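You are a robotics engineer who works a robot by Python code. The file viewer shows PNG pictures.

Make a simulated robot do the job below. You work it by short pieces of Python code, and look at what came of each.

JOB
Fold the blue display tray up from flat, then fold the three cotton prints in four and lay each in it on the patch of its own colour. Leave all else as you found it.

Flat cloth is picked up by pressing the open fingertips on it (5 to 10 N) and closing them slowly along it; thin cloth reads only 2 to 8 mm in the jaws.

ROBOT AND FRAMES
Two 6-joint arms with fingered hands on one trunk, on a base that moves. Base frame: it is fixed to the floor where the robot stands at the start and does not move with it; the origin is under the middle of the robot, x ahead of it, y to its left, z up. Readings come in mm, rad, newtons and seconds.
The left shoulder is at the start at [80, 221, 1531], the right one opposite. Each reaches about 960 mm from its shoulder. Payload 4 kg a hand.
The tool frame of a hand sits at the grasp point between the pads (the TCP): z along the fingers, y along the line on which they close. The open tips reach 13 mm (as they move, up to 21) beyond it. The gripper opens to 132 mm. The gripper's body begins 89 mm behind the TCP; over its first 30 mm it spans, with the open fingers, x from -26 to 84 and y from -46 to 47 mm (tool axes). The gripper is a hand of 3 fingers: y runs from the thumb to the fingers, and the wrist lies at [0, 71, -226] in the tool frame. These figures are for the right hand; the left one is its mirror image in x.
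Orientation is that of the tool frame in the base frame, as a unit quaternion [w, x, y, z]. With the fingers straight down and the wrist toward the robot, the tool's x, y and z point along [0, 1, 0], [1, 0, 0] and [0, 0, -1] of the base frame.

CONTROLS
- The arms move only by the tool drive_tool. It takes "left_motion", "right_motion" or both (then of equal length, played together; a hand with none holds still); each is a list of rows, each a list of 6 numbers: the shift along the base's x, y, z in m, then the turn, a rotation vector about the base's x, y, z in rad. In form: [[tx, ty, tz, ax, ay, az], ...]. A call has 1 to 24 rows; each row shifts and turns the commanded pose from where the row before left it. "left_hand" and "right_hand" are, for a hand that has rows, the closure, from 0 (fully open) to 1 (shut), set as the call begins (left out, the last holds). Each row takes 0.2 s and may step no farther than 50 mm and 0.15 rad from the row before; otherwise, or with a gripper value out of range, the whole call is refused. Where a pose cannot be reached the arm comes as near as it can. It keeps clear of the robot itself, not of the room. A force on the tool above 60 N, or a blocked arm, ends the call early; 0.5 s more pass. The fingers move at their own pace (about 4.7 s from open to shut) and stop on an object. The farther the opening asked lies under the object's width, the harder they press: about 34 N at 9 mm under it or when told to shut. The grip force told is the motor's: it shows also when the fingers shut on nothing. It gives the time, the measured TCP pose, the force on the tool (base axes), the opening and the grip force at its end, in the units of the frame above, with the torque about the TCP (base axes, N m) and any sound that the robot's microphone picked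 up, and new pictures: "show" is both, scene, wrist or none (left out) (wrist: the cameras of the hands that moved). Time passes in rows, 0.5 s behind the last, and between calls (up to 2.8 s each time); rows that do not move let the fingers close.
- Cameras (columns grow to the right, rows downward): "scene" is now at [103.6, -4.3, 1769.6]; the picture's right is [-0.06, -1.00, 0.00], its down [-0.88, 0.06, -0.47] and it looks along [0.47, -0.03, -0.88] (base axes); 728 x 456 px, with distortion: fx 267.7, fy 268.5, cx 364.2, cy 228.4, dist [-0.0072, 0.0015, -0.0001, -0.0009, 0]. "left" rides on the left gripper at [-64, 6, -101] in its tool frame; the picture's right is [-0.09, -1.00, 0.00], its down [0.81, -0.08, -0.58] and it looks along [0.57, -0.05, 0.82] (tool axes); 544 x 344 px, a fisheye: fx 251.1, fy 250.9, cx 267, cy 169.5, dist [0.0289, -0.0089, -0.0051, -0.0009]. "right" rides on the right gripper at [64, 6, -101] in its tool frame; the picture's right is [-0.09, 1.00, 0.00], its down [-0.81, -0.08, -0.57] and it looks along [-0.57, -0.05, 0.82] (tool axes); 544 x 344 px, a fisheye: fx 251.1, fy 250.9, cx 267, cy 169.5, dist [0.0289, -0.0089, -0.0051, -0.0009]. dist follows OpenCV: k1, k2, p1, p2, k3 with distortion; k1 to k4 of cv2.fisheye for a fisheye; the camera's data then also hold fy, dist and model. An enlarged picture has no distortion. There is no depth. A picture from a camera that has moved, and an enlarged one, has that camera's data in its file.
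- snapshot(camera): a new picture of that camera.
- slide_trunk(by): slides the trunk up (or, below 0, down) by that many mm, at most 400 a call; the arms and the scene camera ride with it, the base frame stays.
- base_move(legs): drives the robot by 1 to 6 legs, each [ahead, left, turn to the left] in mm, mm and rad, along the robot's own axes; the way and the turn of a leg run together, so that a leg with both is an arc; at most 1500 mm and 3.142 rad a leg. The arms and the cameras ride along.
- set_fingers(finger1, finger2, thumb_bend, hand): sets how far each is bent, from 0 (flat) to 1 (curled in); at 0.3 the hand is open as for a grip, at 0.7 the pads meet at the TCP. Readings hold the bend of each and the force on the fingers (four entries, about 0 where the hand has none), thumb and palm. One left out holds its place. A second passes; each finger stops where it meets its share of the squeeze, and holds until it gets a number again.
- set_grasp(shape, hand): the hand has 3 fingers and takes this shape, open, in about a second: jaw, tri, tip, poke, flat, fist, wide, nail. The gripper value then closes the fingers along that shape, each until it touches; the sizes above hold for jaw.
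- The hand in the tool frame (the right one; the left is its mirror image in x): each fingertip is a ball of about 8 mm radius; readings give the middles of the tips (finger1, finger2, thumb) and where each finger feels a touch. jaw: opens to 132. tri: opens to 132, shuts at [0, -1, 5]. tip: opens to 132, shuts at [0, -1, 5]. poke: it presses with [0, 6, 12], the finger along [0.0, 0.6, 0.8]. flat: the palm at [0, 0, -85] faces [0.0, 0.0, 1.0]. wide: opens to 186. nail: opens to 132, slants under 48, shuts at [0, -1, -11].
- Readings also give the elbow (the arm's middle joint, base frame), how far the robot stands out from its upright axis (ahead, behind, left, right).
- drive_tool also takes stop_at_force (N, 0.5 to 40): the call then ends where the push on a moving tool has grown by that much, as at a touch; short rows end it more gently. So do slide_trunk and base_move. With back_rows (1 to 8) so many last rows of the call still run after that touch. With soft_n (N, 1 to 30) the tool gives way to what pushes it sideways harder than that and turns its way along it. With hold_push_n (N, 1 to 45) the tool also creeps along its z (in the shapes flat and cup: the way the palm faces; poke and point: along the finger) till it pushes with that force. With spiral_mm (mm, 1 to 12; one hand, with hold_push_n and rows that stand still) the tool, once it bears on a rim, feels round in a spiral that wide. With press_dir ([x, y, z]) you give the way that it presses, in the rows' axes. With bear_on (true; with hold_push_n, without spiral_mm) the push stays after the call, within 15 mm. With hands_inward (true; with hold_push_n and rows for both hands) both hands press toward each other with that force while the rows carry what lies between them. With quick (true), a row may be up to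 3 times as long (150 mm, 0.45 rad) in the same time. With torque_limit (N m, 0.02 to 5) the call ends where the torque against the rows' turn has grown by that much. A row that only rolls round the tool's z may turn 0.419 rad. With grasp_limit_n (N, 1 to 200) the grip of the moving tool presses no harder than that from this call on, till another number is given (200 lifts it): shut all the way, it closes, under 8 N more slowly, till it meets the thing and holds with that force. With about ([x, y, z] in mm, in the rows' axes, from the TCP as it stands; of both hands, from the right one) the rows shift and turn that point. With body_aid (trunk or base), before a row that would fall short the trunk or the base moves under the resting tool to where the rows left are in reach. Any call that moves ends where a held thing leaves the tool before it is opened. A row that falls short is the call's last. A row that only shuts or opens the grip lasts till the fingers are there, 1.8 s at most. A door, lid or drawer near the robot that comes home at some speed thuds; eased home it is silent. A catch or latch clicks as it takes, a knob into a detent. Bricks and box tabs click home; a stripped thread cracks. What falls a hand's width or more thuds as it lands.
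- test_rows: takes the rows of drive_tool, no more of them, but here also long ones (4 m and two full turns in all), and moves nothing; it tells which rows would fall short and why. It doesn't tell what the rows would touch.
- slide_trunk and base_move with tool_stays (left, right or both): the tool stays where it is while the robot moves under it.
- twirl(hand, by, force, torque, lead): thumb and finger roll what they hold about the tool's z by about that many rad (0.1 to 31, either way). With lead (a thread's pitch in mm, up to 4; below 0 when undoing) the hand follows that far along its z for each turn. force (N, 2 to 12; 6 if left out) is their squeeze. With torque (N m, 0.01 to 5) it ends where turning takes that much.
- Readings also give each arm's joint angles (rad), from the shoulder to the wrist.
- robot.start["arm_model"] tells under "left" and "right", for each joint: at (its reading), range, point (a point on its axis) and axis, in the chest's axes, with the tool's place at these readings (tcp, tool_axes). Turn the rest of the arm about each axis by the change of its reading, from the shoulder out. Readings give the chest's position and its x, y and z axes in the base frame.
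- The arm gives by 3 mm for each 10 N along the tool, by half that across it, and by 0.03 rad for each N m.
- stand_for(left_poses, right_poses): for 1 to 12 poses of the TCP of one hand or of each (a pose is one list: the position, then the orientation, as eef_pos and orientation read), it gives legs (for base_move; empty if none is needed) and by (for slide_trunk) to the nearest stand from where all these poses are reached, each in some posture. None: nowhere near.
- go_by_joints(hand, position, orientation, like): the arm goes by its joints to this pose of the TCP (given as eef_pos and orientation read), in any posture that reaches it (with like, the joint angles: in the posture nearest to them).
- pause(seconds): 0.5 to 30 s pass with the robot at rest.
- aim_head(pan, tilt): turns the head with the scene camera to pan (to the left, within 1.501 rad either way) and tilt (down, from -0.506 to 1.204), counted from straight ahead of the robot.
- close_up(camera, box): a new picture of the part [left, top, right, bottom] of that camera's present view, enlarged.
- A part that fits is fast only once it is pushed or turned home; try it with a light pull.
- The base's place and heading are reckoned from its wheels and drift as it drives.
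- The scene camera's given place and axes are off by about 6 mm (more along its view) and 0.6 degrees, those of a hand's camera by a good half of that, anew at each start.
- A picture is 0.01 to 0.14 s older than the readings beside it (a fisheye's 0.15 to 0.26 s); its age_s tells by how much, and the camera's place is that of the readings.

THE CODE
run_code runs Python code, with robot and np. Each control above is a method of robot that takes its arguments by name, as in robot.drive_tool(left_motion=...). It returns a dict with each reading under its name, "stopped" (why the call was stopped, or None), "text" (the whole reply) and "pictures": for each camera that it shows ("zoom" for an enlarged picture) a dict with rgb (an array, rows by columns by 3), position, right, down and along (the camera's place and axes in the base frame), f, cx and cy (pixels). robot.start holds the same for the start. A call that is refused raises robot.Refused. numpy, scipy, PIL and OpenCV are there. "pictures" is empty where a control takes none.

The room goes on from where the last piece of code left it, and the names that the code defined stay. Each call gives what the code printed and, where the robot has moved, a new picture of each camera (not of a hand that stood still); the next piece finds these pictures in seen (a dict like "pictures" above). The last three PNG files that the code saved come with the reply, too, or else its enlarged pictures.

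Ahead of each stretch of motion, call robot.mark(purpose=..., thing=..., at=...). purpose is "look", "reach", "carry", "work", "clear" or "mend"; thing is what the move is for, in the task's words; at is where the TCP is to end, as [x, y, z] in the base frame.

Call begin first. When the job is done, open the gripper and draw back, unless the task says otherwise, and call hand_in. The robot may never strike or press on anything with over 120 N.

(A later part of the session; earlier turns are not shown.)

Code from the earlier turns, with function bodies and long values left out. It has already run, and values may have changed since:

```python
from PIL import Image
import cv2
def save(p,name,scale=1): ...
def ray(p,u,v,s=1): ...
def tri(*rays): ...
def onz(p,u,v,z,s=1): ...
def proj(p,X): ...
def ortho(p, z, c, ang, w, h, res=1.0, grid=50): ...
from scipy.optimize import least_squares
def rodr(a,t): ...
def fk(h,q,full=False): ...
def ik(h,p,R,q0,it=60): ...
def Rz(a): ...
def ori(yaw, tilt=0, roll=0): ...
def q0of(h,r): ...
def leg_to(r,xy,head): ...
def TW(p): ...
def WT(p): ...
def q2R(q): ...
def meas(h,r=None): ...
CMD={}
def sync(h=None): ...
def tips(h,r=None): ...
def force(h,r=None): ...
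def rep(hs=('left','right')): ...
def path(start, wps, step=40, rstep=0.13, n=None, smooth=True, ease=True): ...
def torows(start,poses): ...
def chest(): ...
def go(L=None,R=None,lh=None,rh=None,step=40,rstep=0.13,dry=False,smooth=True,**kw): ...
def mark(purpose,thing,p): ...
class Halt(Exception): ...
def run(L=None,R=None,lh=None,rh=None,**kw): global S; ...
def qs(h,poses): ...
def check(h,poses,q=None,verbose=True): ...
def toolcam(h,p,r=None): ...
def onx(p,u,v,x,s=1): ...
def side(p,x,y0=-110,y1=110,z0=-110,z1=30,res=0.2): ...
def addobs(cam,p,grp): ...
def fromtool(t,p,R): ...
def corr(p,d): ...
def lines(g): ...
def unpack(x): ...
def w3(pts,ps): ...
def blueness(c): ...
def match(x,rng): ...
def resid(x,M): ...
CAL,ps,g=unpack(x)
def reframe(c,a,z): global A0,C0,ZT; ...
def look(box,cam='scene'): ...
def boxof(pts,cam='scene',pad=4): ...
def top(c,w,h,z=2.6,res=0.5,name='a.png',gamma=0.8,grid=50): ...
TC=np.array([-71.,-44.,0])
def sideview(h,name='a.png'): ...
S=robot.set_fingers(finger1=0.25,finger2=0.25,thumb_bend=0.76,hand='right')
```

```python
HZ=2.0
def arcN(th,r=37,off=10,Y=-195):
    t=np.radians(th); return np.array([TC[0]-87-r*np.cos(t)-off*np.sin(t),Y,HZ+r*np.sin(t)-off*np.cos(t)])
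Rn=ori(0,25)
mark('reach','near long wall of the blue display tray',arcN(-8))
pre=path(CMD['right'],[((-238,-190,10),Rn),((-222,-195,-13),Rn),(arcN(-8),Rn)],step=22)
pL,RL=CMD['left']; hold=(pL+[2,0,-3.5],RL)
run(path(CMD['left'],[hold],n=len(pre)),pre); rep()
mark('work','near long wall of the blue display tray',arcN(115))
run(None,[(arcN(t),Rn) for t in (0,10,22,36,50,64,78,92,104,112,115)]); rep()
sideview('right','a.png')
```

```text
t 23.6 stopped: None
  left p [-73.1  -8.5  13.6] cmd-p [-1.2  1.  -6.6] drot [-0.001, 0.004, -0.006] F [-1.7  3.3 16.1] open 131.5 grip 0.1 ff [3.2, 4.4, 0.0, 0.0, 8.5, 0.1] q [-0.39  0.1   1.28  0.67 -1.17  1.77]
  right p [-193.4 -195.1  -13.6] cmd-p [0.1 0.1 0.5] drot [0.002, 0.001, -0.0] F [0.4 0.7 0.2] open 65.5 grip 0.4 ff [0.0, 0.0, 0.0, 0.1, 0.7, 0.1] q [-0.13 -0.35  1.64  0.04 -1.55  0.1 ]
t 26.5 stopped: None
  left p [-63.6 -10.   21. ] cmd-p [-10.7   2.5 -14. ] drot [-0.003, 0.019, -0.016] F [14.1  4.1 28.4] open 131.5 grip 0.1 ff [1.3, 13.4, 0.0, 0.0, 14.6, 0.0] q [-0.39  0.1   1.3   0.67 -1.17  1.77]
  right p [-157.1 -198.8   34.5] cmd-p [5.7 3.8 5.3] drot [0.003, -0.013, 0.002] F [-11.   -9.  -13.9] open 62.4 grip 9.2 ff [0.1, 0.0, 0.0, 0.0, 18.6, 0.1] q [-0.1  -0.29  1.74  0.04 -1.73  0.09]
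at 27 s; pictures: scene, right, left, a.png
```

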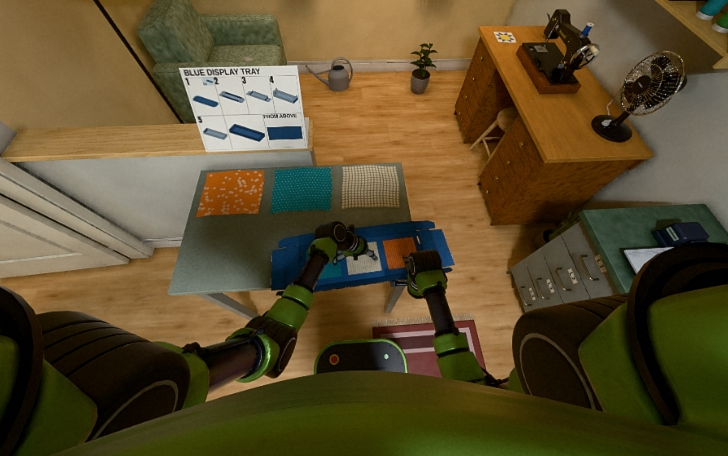

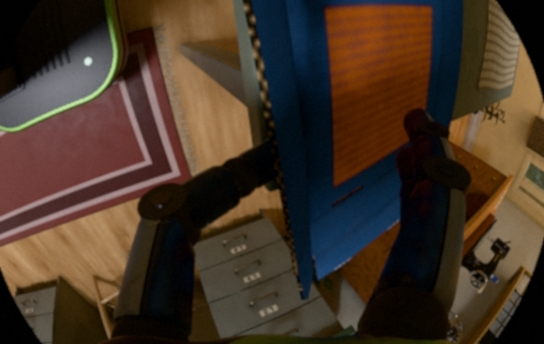

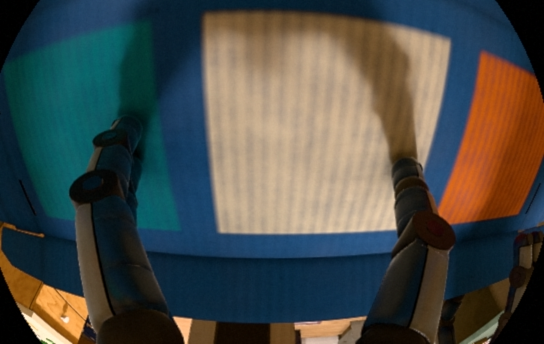

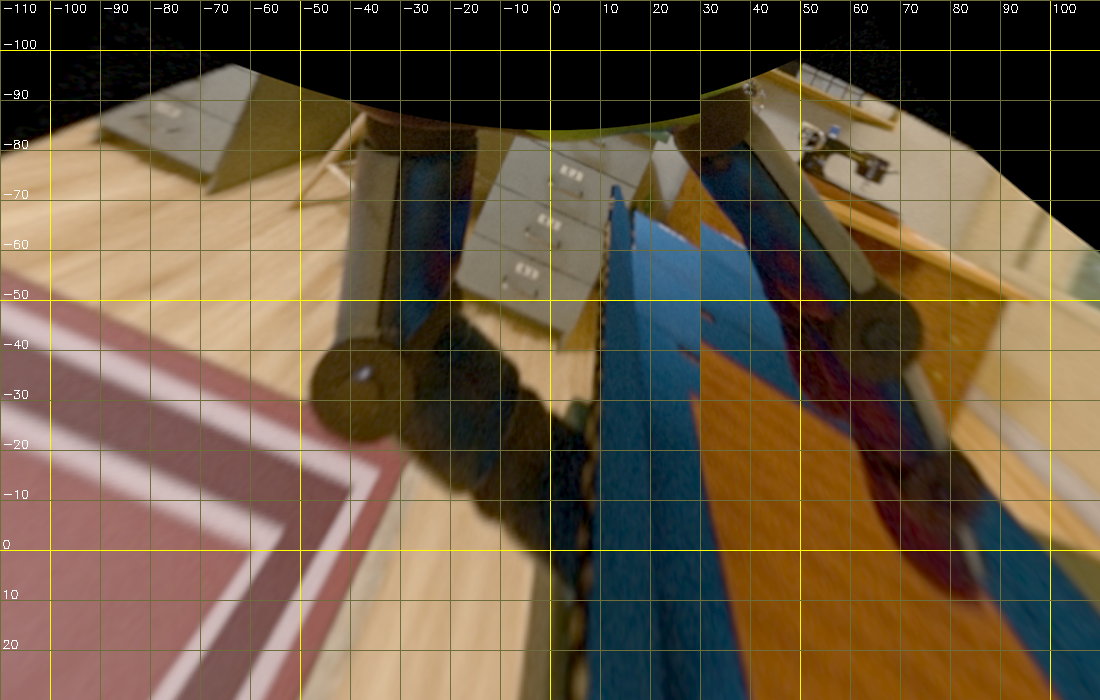

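```python
def tray_model(st):
    # st: pose x,y,z,yaw,roll(about Y),pitch(about X) in deg; N,F walls; ears NR,NL,FR,FL; ends R1,R2,R3,L1,L2,L3
    g=lambda k:np.radians(st.get(k,0)); out={}
    B=Rz(g('yaw'))@rodr([0,1,0],g('roll'))@rodr([1,0,0],g('pitch')); o=np.array([st['x'],st['y'],2.6+st.get('z',0)])
    def put(n,pts): out[n]=np.array(pts,float)@B.T+o
    put('base',[(87,235.5,0),(87,-235.5,0),(-87,-235.5,0),(-87,235.5,0)])
    for n,c in (('p_teal',150.7),('p_cream',0),('p_orange',-150.7)): put(n,[(62.6,c+62.6,0),(62.6,c-62.6,0),(-62.6,c-62.6,0),(-62.6,c+62.6,0)])
    for sx,w in ((-1,'N'),(1,'F')):
        t=g(w); u=np.array([sx*np.cos(t),0,np.sin(t)]); nin=np.array([-sx*np.sin(t),0,np.cos(t)]); h=np.array([sx*87,0,0]); ey=np.array([0,1,0])
        put(w,[h+235.5*ey,h+235.5*ey+48*u,h-235.5*ey+48*u,h-235.5*ey])
        for sy,e in ((-1,'R'),(1,'L')):
            a=g(w+e); v=sy*ey*np.cos(a)+nin*np.sin(a); h2=h+sy*235.5*ey
            put(w+e,[h2+v*i+u*j for i,j in ((0,2.5),(78,3.5),(81,7),(81,29),(56,42),(0,46))])
    for sy,e in ((-1,'R'),(1,'L')):
        ex=np.array([1,0,0]); h=np.array([0,sy*235.5,0.]); t=0
        for k,(ln,w0,w1) in enumerate(((51.5,88,88),(5.5,84.5,84.5),(46,84.5,81))):
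            t+=g(e+str(k+1)); u=np.array([0,sy*np.cos(t),np.sin(t)]); put(e+str(k+1),[h+w0*ex,h+w1*ex+ln*u,h-w1*ex+ln*u,h-w0*ex]); h=h+ln*u
        for s_ in (-1,1):
            put(e+'tab%d'%s_,[h+s_*29*ex,h+s_*31*ex+3.5*u,h+s_*60*ex+3.5*u,h+s_*62*ex])
            put(e+'slot%d'%s_,[(s_*28.5,sy*229.5,0),(s_*63.5,sy*229.5,0),(s_*63.5,sy*234,0),(s_*28.5,sy*234,0)])
    return out
def overlay(p,st,scale=1.5,gamma=0.7,only=None,extra=None):
    im=cv2.resize(p['rgb'],None,fx=scale,fy=scale,interpolation=cv2.INTER_CUBIC); im=np.ascontiguousarray((255*(im/255.)**gamma).astype(np.uint8))
    polys=dict(tray_model(st)) if st else {}
    if extra: polys.update(extra)
    for n,poly in polys.items():
        if only and n not in only: continue
        poly=np.array(poly,float)
        for a,b in zip(poly,np.roll(poly,-1,0)):
            pts=np.array([TW(a+(b-a)*t) for t in np.linspace(0,1,14)])
            pts=pts[(pts-p['position'])@p['along']>5]
            if len(pts)<2: continue
            uv=(proj(p,pts)+0.5)*scale-0.5
            if np.abs(uv).max()<1e4: cv2.polylines(im,[(uv*8).astype(np.int32)],False,(255,255,0),1,cv2.LINE_AA,3)
    return im
def snap(cam): return corr(robot.snapshot(camera=cam)['pictures'][cam],CAL[cam])
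pz=look([265,212,465,305]); Image.fromarray(overlay(pz,None,2)).save('a.png')
pr_=snap('right'); Image.fromarray(overlay(pr_,None,2)).save('b.png')
```

```text
at 27 s; pictures: a.png, b.png
```

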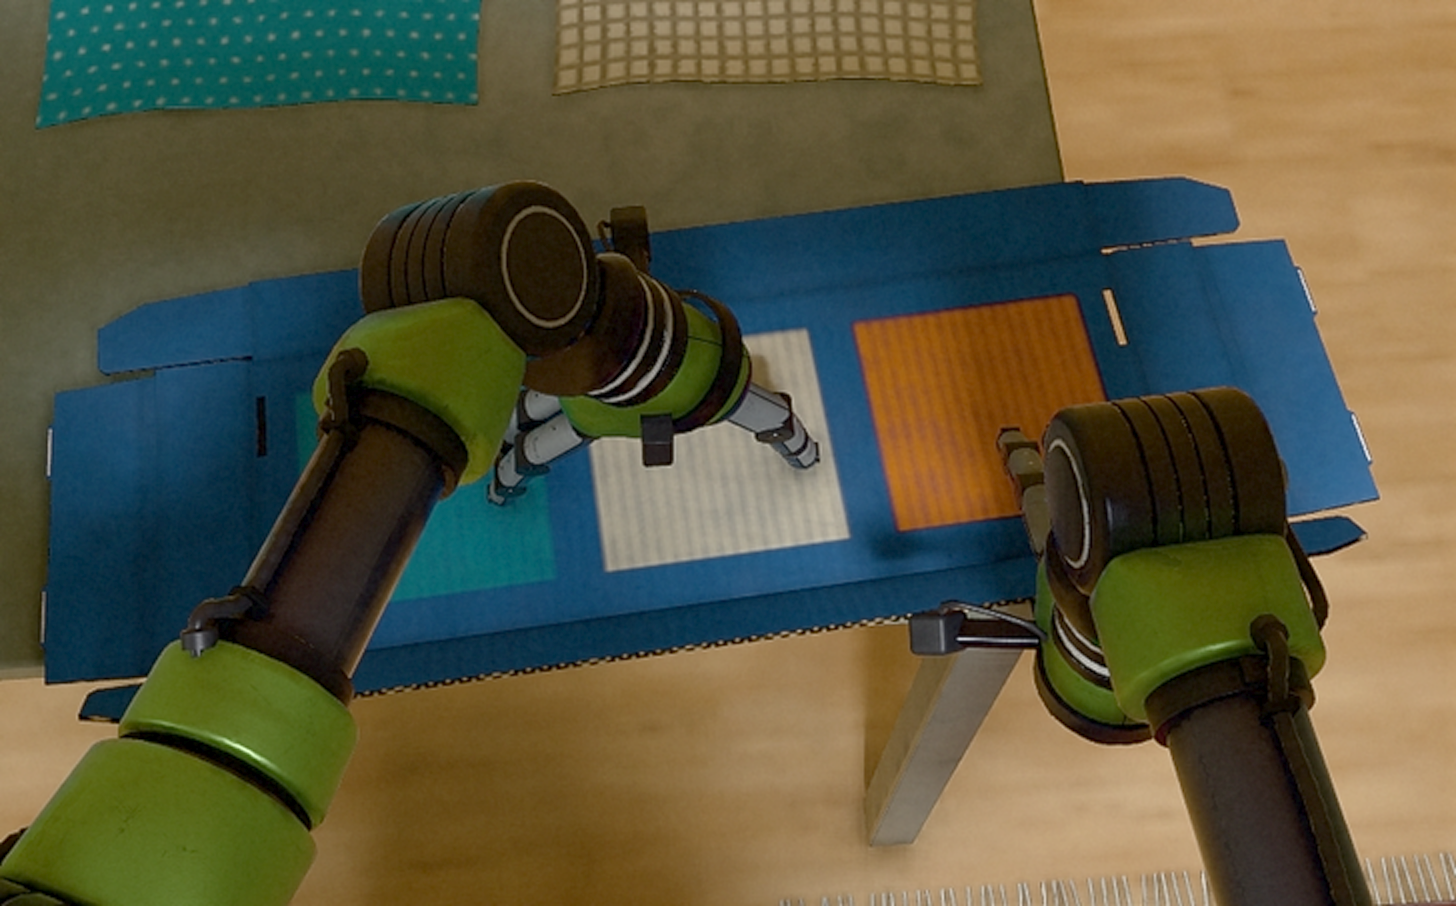

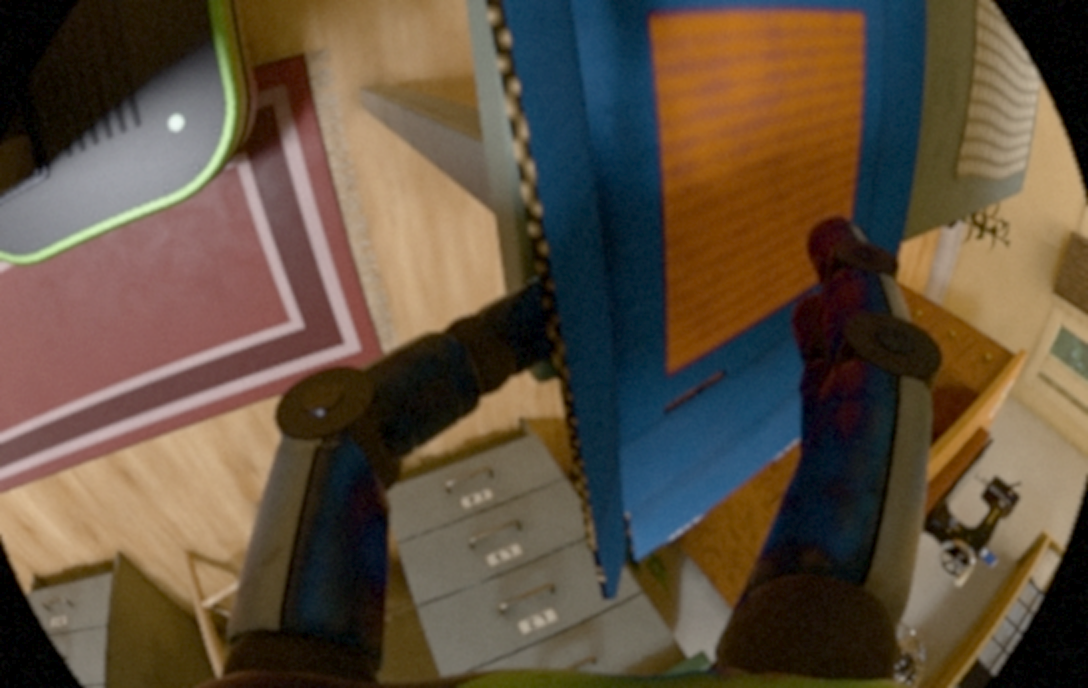

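```python
def fit(st,free,obs,verbose=True):
    # obs: (picture, scale, name, vertex index or (i,j) edge, (u,v))
    def res(x):
        s=dict(st); s.update(dict(zip(free,x))); m=tray_model(s); out=[]
        for p,sc,n,i,uv in obs:
            o,d=ray(p,*uv,sc)
            if isinstance(i,tuple):
                a,b=TW(m[n][i[0]]),TW(m[n][i[1]]); nn=np.cross(d,b-a); nn/=np.linalg.norm(nn); out.append([(a-o)@nn])
            else: out.append(np.cross(TW(m[n][i])-o,d))
        return np.r_[np.concatenate(out),(x-x0)*0.003]
    x0=np.array([st.get(k,0) for k in free],float); sol=least_squares(res,x0,loss='soft_l1'); s=dict(st); s.update({k:round(float(v),1) for k,v in zip(free,sol.x)})
    if verbose: print({k:s[k] for k in free},'rms',np.sqrt((res(sol.x)**2).mean()).round(2),'max',np.abs(res(sol.x)).max().round(1))
    return s
ST=dict(x=-65,y=-44,N=60)
o=[(pz,2,'p_orange',0,(853,323)),(pz,2,'p_orange',1,(1076,293)),(pz,2,'p_orange',3,(898,531)),(pz,2,'p_cream',1,(808,329)),(pz,2,'p_cream',2,(849,538)),(pz,2,'p_cream',3,(605,572)),(pz,2,'p_teal',0,(296,392)),(pz,2,'p_teal',2,(555,578)),
(pz,2,'R3',1,(1284,240)),(pz,2,'R3',2,(1379,498)),(pz,2,'L3',1,(55,393)),(pz,2,'L3',2,(45,683)),(pz,2,'N',(1,2),(600,661)),(pz,2,'N',(1,2),(880,617)),
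(pr_,2,'p_orange',3,(650,14)),(pr_,2,'p_orange',0,(865,12)),(pr_,2,'p_orange',2,(668,375)),(pr_,2,'R3',2,(636,560)),(pr_,2,'N',(1,2),(530,120)),(pr_,2,'N',(1,2),(558,320))]
ST=fit(ST,['x','y','z','yaw','roll','pitch','N'],o)
Image.fromarray(overlay(pz,ST,2)).save('a.png'); Image.fromarray(overlay(pr_,ST,2)).save('b.png'); print(tips('right'),tips('left'))
```

```text
{'x': -53.4, 'y': -41.2, 'z': 8.7, 'yaw': 4.6, 'roll': 5.3, 'pitch': 0.1, 'N': 46.6} rms 0.78 max 2.9
[[ -84.02 -186.93   63.37]
 [ -84.29 -211.33   64.22]
 [-155.32 -199.19   37.83]] [[-51.66  64.25  16.92]
 [-76.08  67.75  17.67]
 [-63.56 -86.95  17.5 ]]
at 27 s; pictures: a.png, b.png
```

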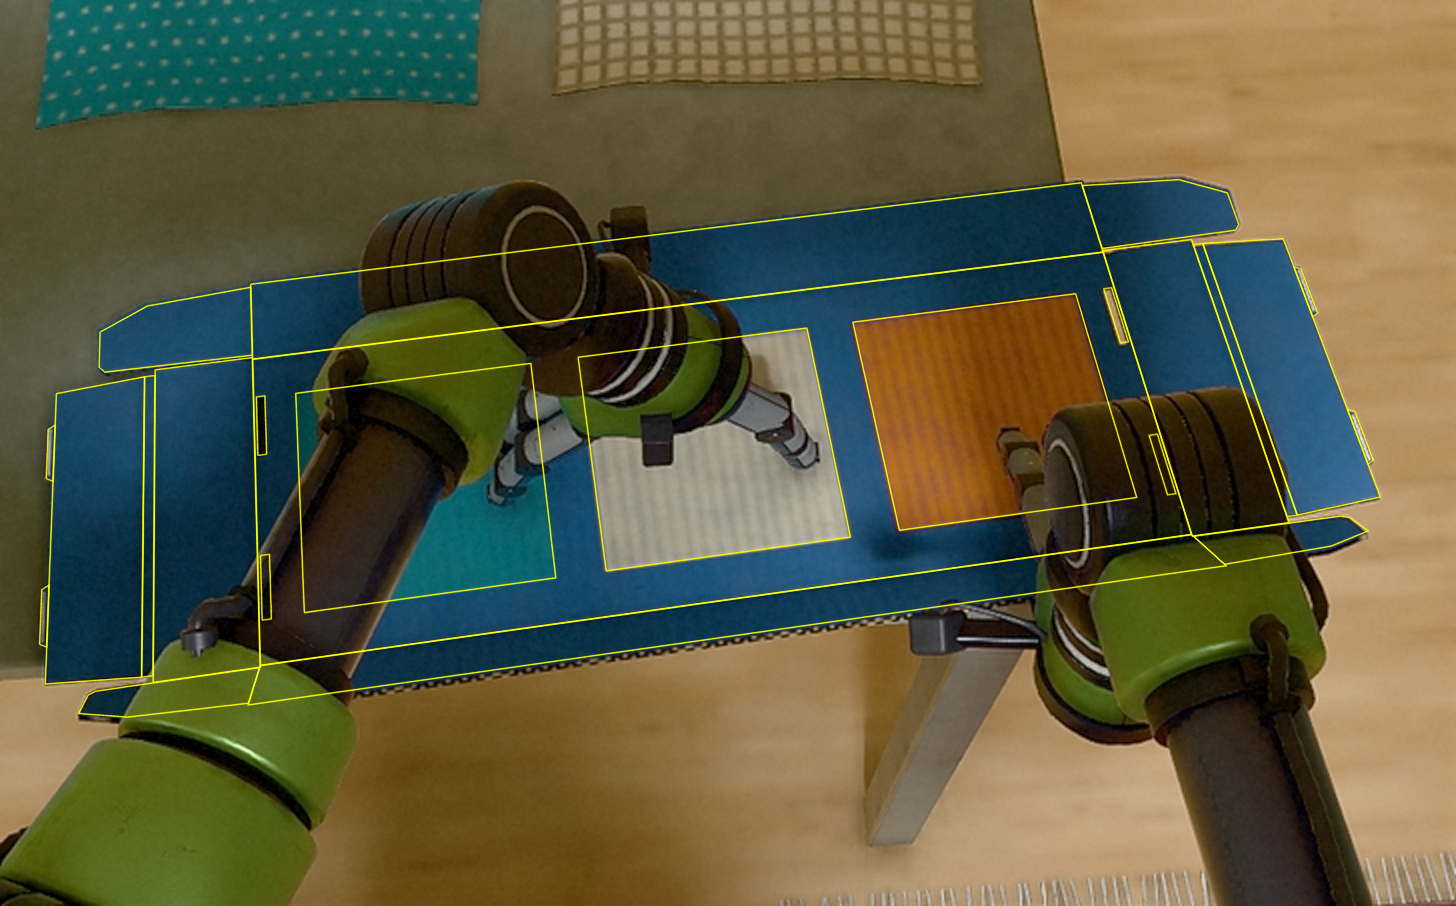

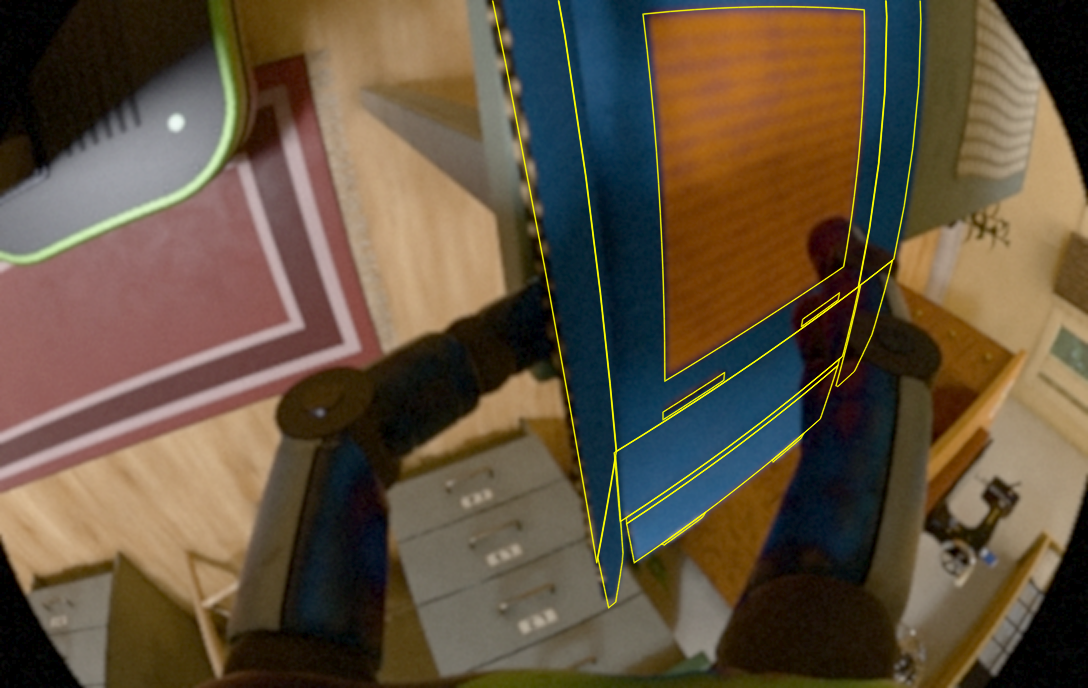

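```python
def TP(st,p): return Rz(np.radians(st.get('yaw',0)))@np.array(p,float)+np.array([st['x'],st['y'],0])
def arcW(st,sx,th,Y,r=38,off=10,push=0):
    t=np.radians(th); return TP(st,(sx*(87+r*np.cos(t)+off*np.sin(t)-push),Y,HZ+r*np.sin(t)-off*np.cos(t)))
mark('work','near long wall of the blue display tray',arcW(ST,-1,120,-150))
pL,RL=CMD['left']; print(pL,CMD['right'][0],arcW(ST,-1,65,-149,push=4))
ths=(62,66,72,82,92,102,110,117,120)
Lp=[(pL+[0,0,-min(i+1,3)*3.0],RL) for i in range(len(ths))]
run(Lp,[(arcW(ST,-1,t,-149,push=5),Rn) for t in ths]); rep()
pz=look([265,212,465,305]); pr_=snap('right')
Image.fromarray(overlay(pz,None,2)).save('a.png'); Image.fromarray(overlay(pr_,None,2)).save('b.png')
```

```text
[-74.35  -7.5    7.  ] [-151.43 -195.     39.76] [-149.22 -198.39   32.21]
t 28.9 stopped: None
  left p [-64.7 -10.3  13.4] cmd-p [ -9.6   2.8 -15.4] drot [-0.006, 0.022, -0.012] F [11.8  2.1 31.5] open 131.8 grip 0.0 ff [2.1, 15.3, 0.0, 0.1, 13.8, 0.1] q [-0.39  0.11  1.26  0.67 -1.15  1.76]
  right p [-117.6 -196.6   39. ] cmd-p [4.7 1.2 0.9] drot [0.004, -0.008, -0.003] F [-10.4  -1.2  -2.7] open 54.5 grip 5.5 ff [0.1, 0.1, 0.0, 0.1, 10.9, 0.0] q [-0.1  -0.19  1.67  0.04 -1.75  0.07]
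at 29 s; pictures: scene, right, left, a.png, b.png
```

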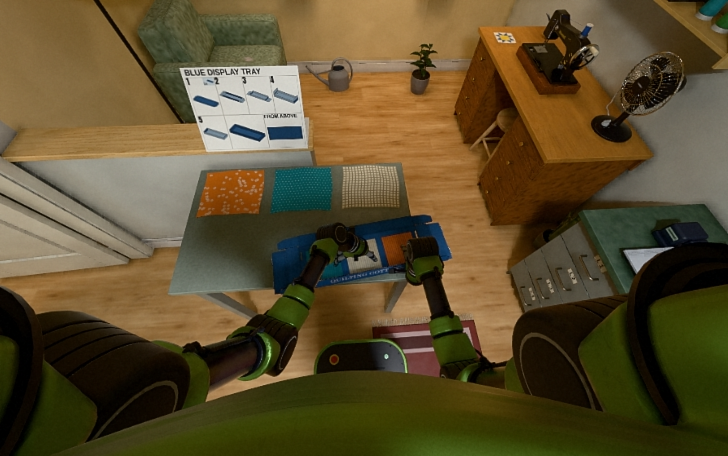

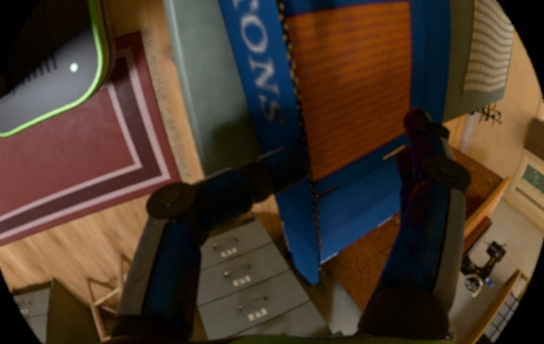

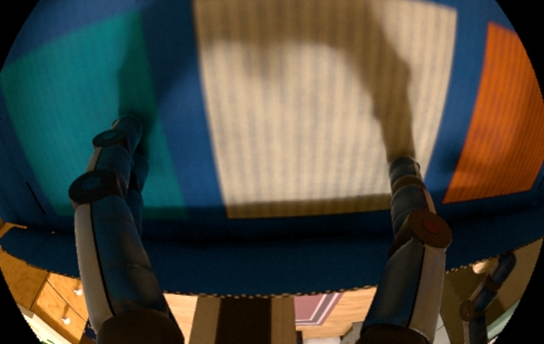

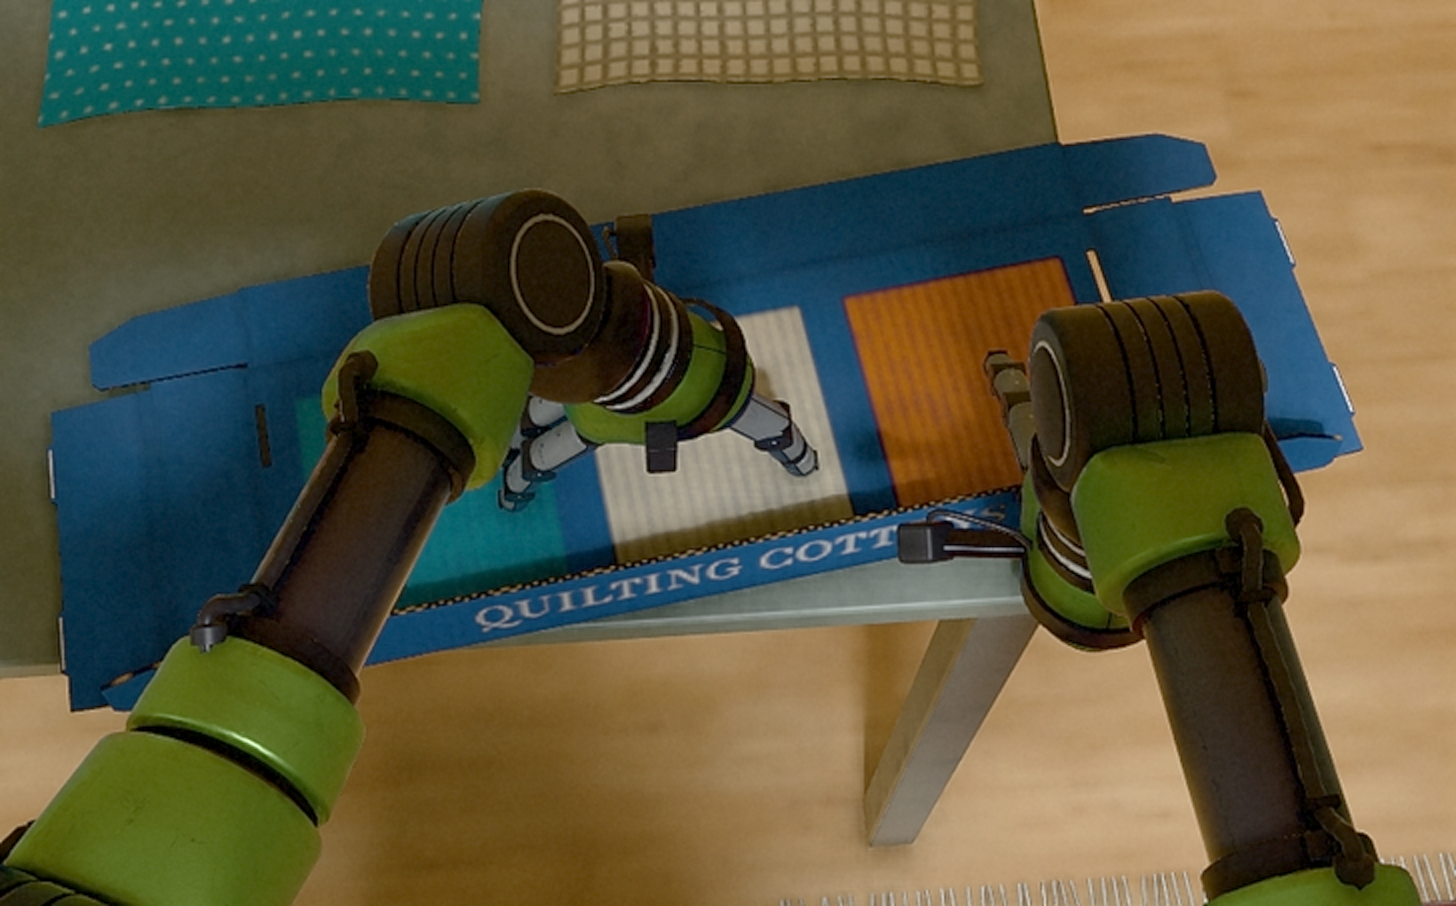

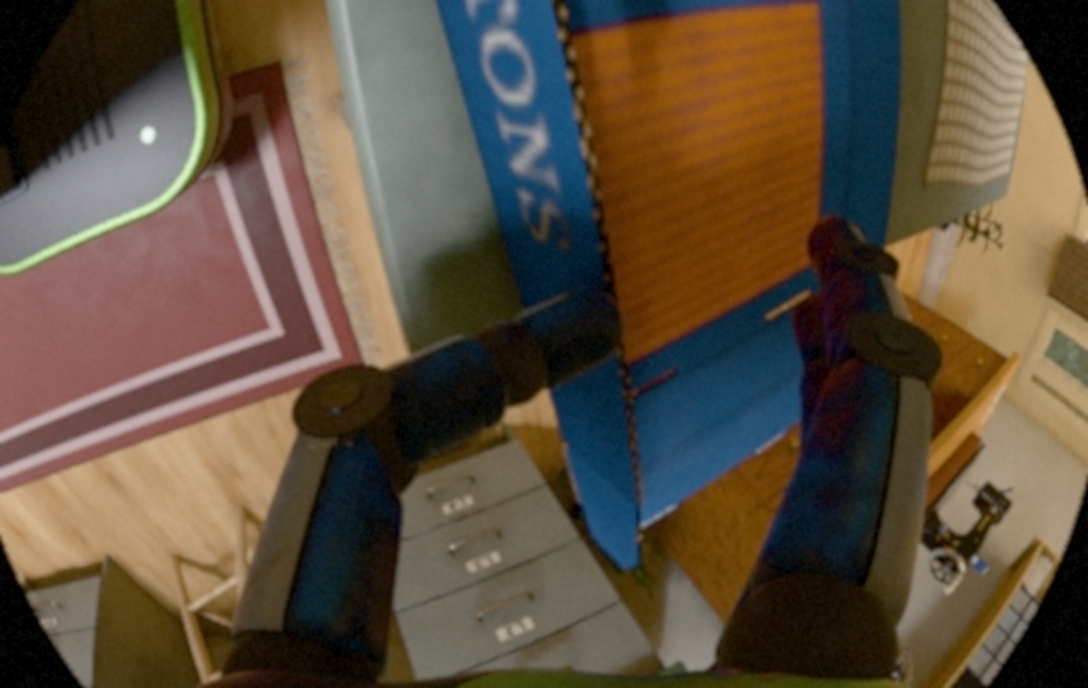

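```python
o=[(pz,2,'p_orange',0,(843,297)),(pz,2,'p_orange',1,(1059,256)),(pz,2,'p_cream',1,(800,307)),(pz,2,'p_teal',0,(296,398)),
(pz,2,'R3',1,(1259,192)),(pz,2,'R3',2,(1362,451)),(pz,2,'L3',1,(52,413)),(pz,2,'L3',2,(71,709)),(pz,2,'N',(1,2),(600,571)),(pz,2,'N',(1,2),(880,513)),
(pr_,2,'p_orange',0,(820,2)),(pr_,2,'N',(1,2),(586,120)),(pr_,2,'N',(1,2),(634,380))]
ST=fit(dict(ST,z=0,roll=0,pitch=0,N=105),['x','y','yaw','N'],o)
Image.fromarray(overlay(pz,ST,2)).save('a.png'); Image.fromarray(overlay(pr_,ST,2)).save('b.png'); print(tips('right'),tips('left'))
```

```text
{'x': -42.7, 'y': -41.8, 'yaw': 8.2, 'N': 101.0} rms 0.97 max 3.4
[[ -44.68 -184.44   68.19]
 [ -44.85 -208.84   69.05]
 [-109.51 -196.58   51.15]] [[-52.45  63.88   9.62]
 [-76.84  63.68   8.7 ]
 [-65.03 -86.27   9.12]]
at 29 s; pictures: a.png, b.png
```

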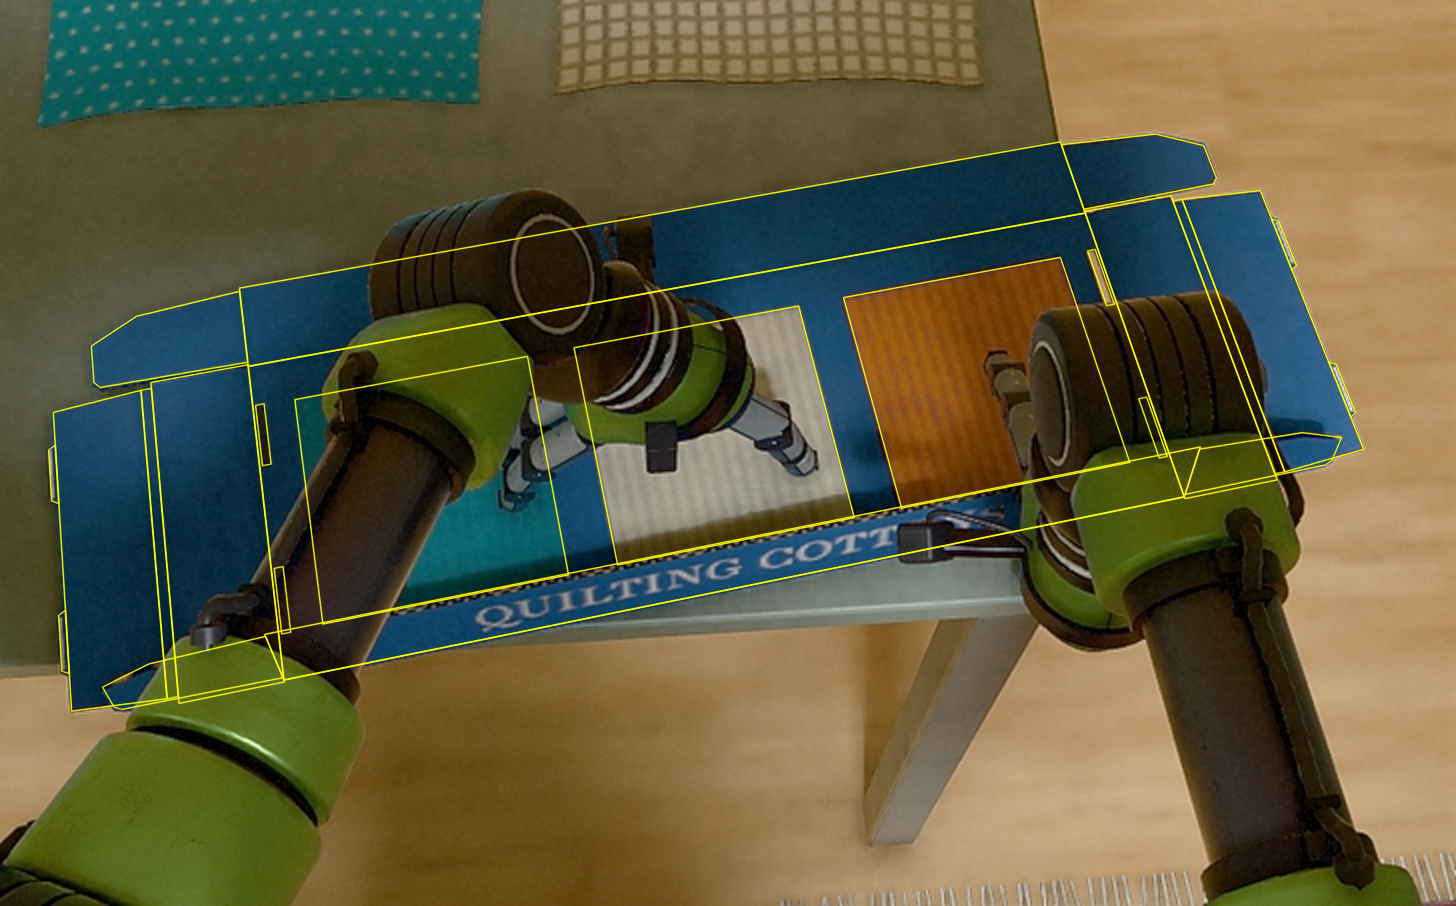

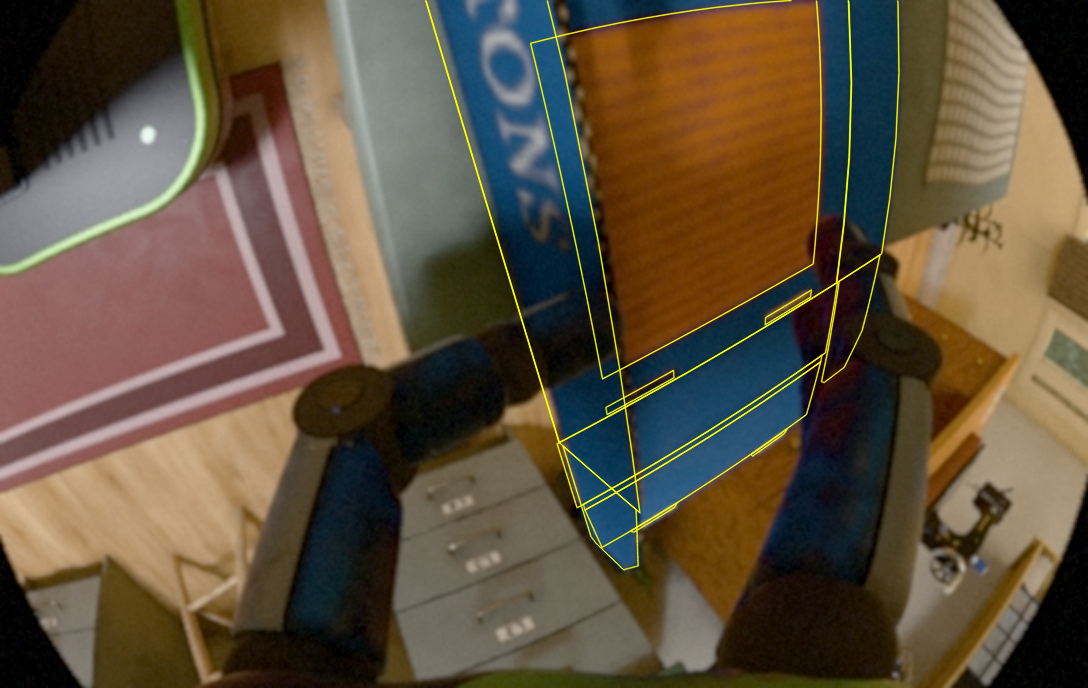

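```python
mark('clear','near long wall of the blue display tray',(-170,-215,48))
pL,RL=CMD['left']; pm=meas('left')[0]
Rp=path(CMD['right'],[((-135,-199,37),Rn),((-172,-208,42),Rn)],n=5)
run(path(CMD['left'],[(np.array([pm[0],pm[1],9.5]),RL)],n=5),Rp); rep()
pz=look([265,212,465,305]); pr_=snap('right')
Image.fromarray(overlay(pz,dict(ST,N=80),2)).save('a.png'); Image.fromarray(overlay(pr_,dict(ST,N=80),2)).save('b.png'); print(S['right_fingertips'])
```

```text
t 30.8 stopped: None
  left p [-64.  -11.1  15.3] cmd-p [-0.8  0.8 -5.8] drot [-0.009, 0.004, -0.006] F [-1.   1.2 14.9] open 131.8 grip 0.1 ff [0.5, 8.5, 0.0, 0.1, 6.0, 0.1] q [-0.39  0.12  1.25  0.67 -1.17  1.76]
  right p [-171.5 -208.    42.4] cmd-p [-0.5  0.  -0.4] drot [0.002, 0.001, -0.0] F [ 1.2  0.6 -0.1] open 47.3 grip 0.0 ff [0.0, 0.1, 0.1, 0.0, 0.0, 0.1] q [-0.07 -0.34  1.8   0.03 -1.72  0.04]
[[11.9, 78.5, 3.7], [-12.5, 78.6, 2.9], [0.0, 20.9, -16.6]]
at 31 s; pictures: scene, right, a.png, b.png
```

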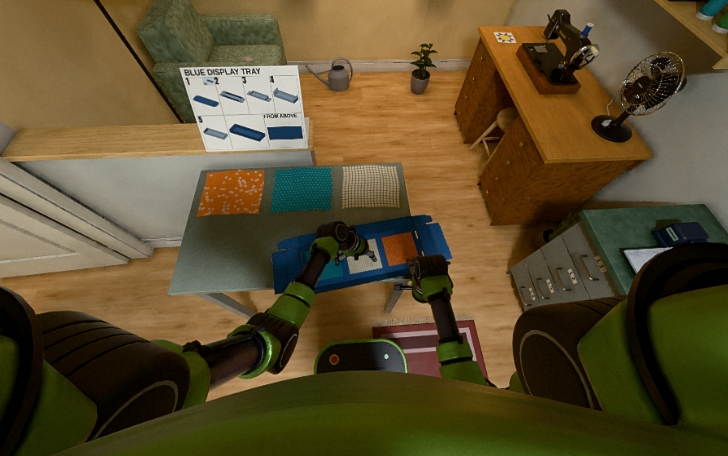

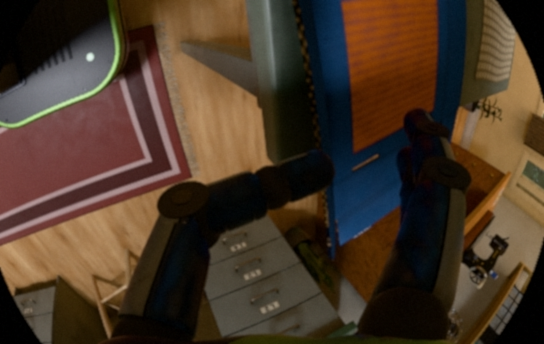

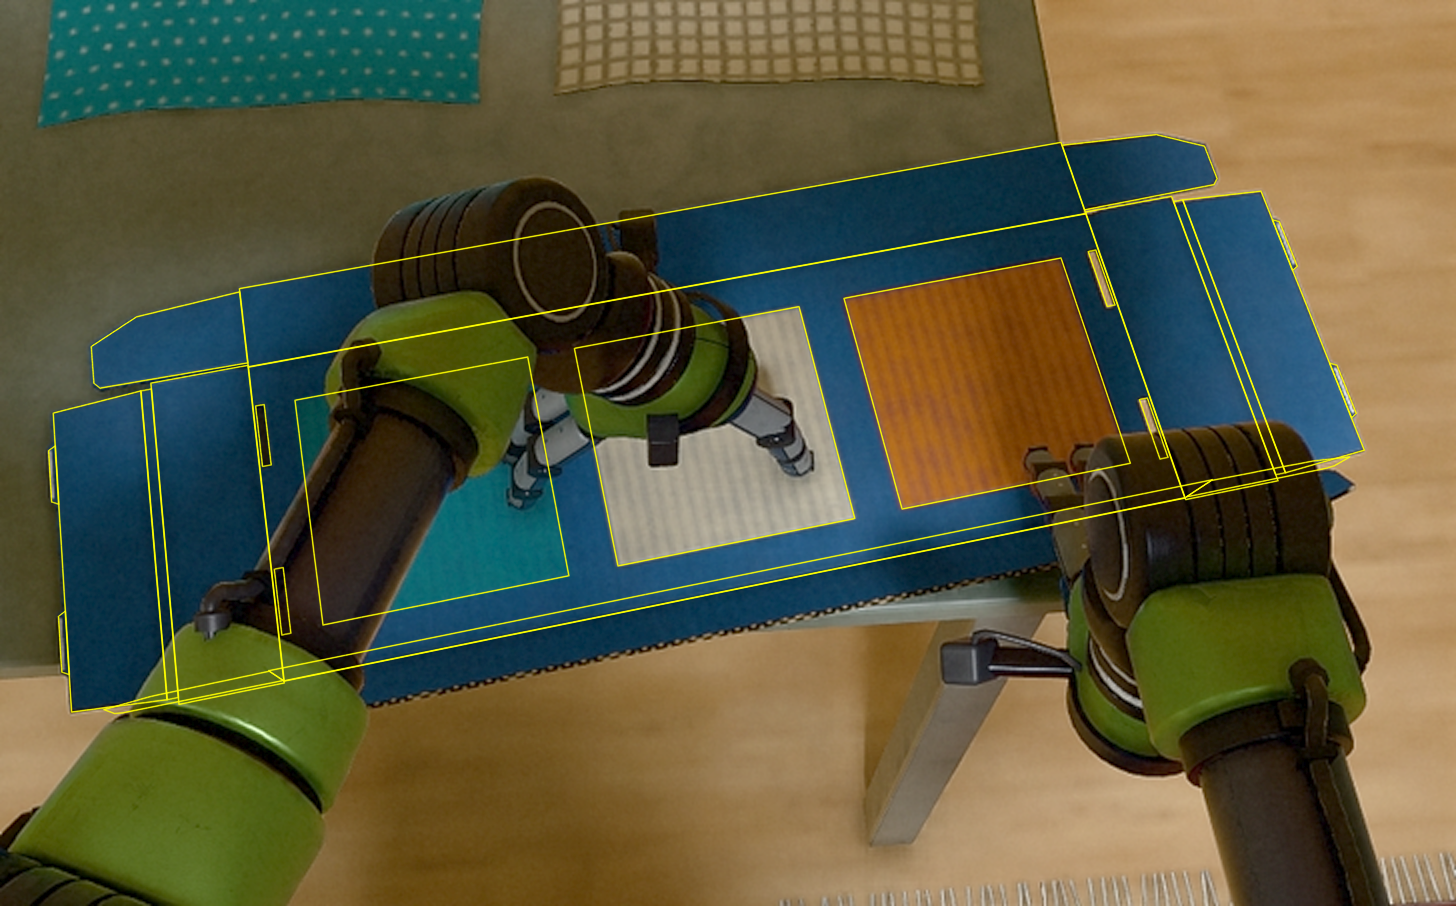

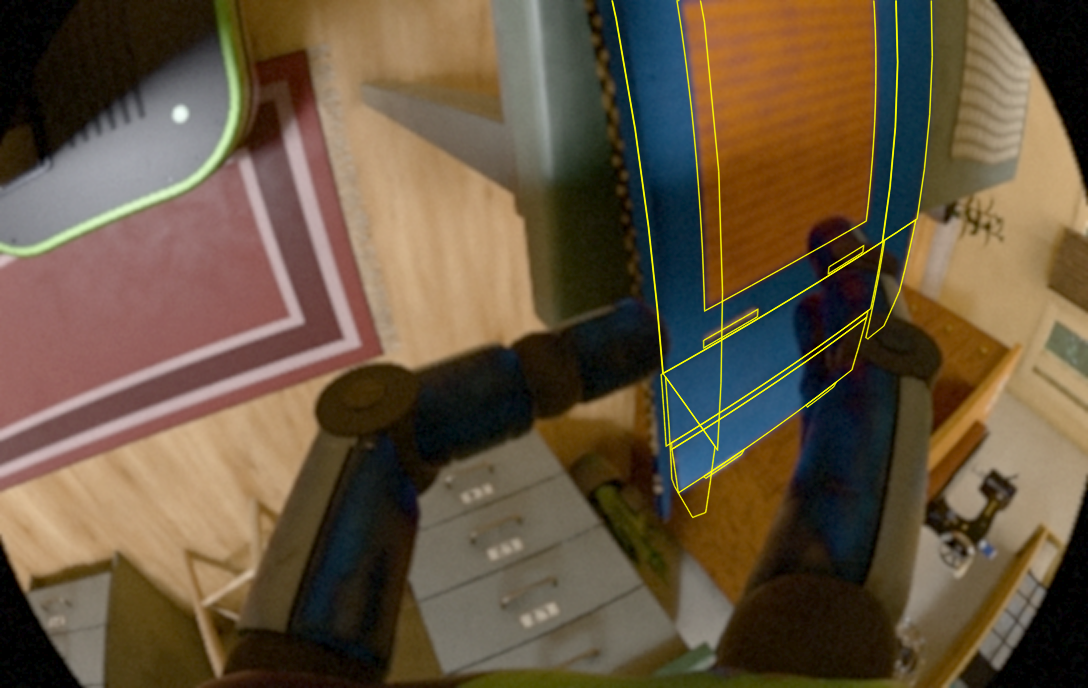

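```python
o=[(pz,2,'N',(1,2),(600,659)),(pz,2,'N',(1,2),(880,600)),(pr_,2,'N',(1,2),(612,120)),(pr_,2,'N',(1,2),(634,240))]
ST=fit(dict(ST,N=45),['N'],o)
print(S['text'])
sideview('right','a.png')
```

```text
{'N': 50.2} rms 1.03 max 1.5
clock: 30.8
left_eef_pos: [645.2, -38.6, 835.3]
left_orientation: [0.001, -0.175, 0.985, 0.005]
left_wrist_force: [-1.4, 0.8, 14.9]
left_ft_torque: [0.23, 0.23, 0.1]
left_opening: 131.8
left_finger_force: 0.1
left_shape: jaw
left_bend: [0.31, 0.32, 0.3]
left_finger forces: [0.5, 8.5, 0.0, 0.1, 6.0, 0.1]
left_fingertips: [[-11.8, 71.6, 5.9], [11.5, 69.4, 7.1], [0.5, -72.9, 5.5]]
left_touch: [[-10.9, 72.1, 13.6], [11.5, 74.8, 12.6], [-0.3, -72.2, 11.9]]
left_joint angles: [-0.391, 0.122, 0.0, 1.255, 0.668, -1.169, 1.765]
left_elbow: [300.0, 22.0, 1163.0]
right_eef_pos: [614.3, -260.8, 862.4]
right_orientation: [0.124, 0.555, 0.804, 0.178]
right_wrist_force: [0.9, 1.0, -0.1]
right_ft_torque: [-0.21, 0.16, -0.05]
right_opening: 47.3
right_finger_force: 0.0
right_shape: fingers
right_bend: [0.25, 0.25, 0.9]
right_finger forces: [0.0, 0.1, 0.1, 0.0, 0.0, 0.1]
right_fingertips: [[11.9, 78.5, 3.7], [-12.5, 78.6, 2.9], [0.0, 20.9, -16.6]]
right_joint angles: [-0.065, -0.337, 0.0, 1.801, 0.03, -1.724, 0.044]
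right_elbow: [283.0, -425.0, 1164.0]
left joints allow a turn about the tool's z of: [5.061, -0.873]
right joints allow a turn about the tool's z of: [1.396, -3.142]
trunk travel left (down, up): [-783.0, 57.0]
robot x, y, heading: [215.8, -211.6, 0.345]
stands out: [550.0, 290.0, 350.0, 290.0]
chest position: [205.4, -179.8, 1533.3]
chest axes: [[0.942, 0.3357, -0.0002], [-0.3356, 0.9418, -0.0199], [-0.0065, 0.0188, 0.9998]]
head pan, tilt: [-0.065, 1.08]
at 31 s; pictures: a.png
```

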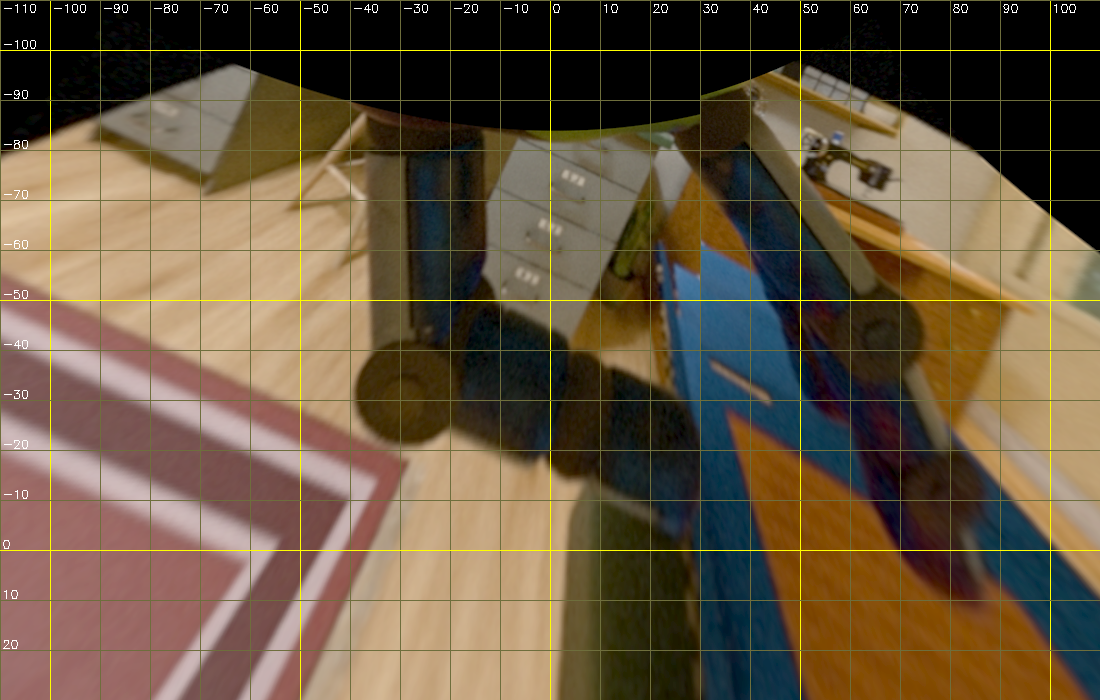

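```python
hp=TP(ST,(0,-82,0)); Rh=ori(90+ST['yaw'])
ST2=dict(ST,x=-45,y=-45,yaw=-2); hp2=TP(ST2,(0,-82,0)); Rh2=ori(90+ST2['yaw'])
mark('reach','blue display tray',hp+[0,0,10])
pL,RL=CMD['left']
Lp=path(CMD['left'],[(pL+[0,0,19],RL),(hp+[0,0,28],Rh),(hp+[0,0,9],Rh)],step=24)
R35=ori(0,35)
Rp=path(CMD['right'],[((-185,-225,68),ori(0,30)),((-190,-268,58),R35)],n=len(Lp))
run(Lp,Rp,lh=0,rh=0.45); rep()
mark('work','blue display tray',hp2+[0,0,9])
run(path(CMD['left'],[(hp2+[-2,-1,9],ori(87))],n=6)); rep(); print(S['right_fingertips'],S['right_bend'],S['left_fingertips'])
pz=look([265,212,465,305]); Image.fromarray(overlay(pz,ST2,2)).save('a.png'); sideview('right','b.png')
```

```text
t 33.1 stopped: None
  left p [ -31.  -123.6   13.7] cmd-p [ 0.   0.6 -4.7] drot [-0.002, 0.004, -0.001] F [-2.2  1.9 10.7] open 131.8 grip 0.0 ff [2.1, 2.1, 0.0, 0.0, 6.0, 0.0] q [-0.59  0.37  0.89  0.64 -0.87  1.99]
  right p [-189.5 -267.7   58.2] cmd-p [-0.5 -0.3 -0.2] drot [0.004, 0.004, -0.003] F [0.5 0.2 0.4] open 71.8 grip 0.0 ff [0.0, 0.0, 0.1, 0.1, 0.1, 0.0] q [ 0.24 -0.48  1.91 -0.01 -1.52 -0.26]
t 34.9 stopped: None
  left p [ -47.2 -129.2   13.3] cmd-p [-2.7  1.3 -4.3] drot [-0.001, 0.004, -0.01] F [ 3.3  2.1 10.5] open 130.8 grip 0.0 ff [2.7, 2.9, 0.0, 0.0, 4.7, 0.1] q [-0.6   0.37  0.9   0.68 -0.97  1.83]
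  right p [-188.7 -268.    57.8] cmd-p [-1.3 -0.   0.2] drot [0.002, 0.003, -0.003] F [0.9 0.3 0.3] open 71.8 grip 0.1 ff [0.0, 0.0, 0.0, 0.0, 0.0, 0.1] q [ 0.23 -0.48  1.91 -0.01 -1.52 -0.26]
[[12.6, 43.7, 4.8], [-12.0, 44.6, 4.7], [0.1, -44.9, 4.2]] [0.48, 0.48, 0.48] [[-12.2, 75.0, 4.9], [12.0, 74.9, 5.0], [-0.2, -76.3, 4.5]]
at 35 s; pictures: scene, right, left, a.png, b.png
```

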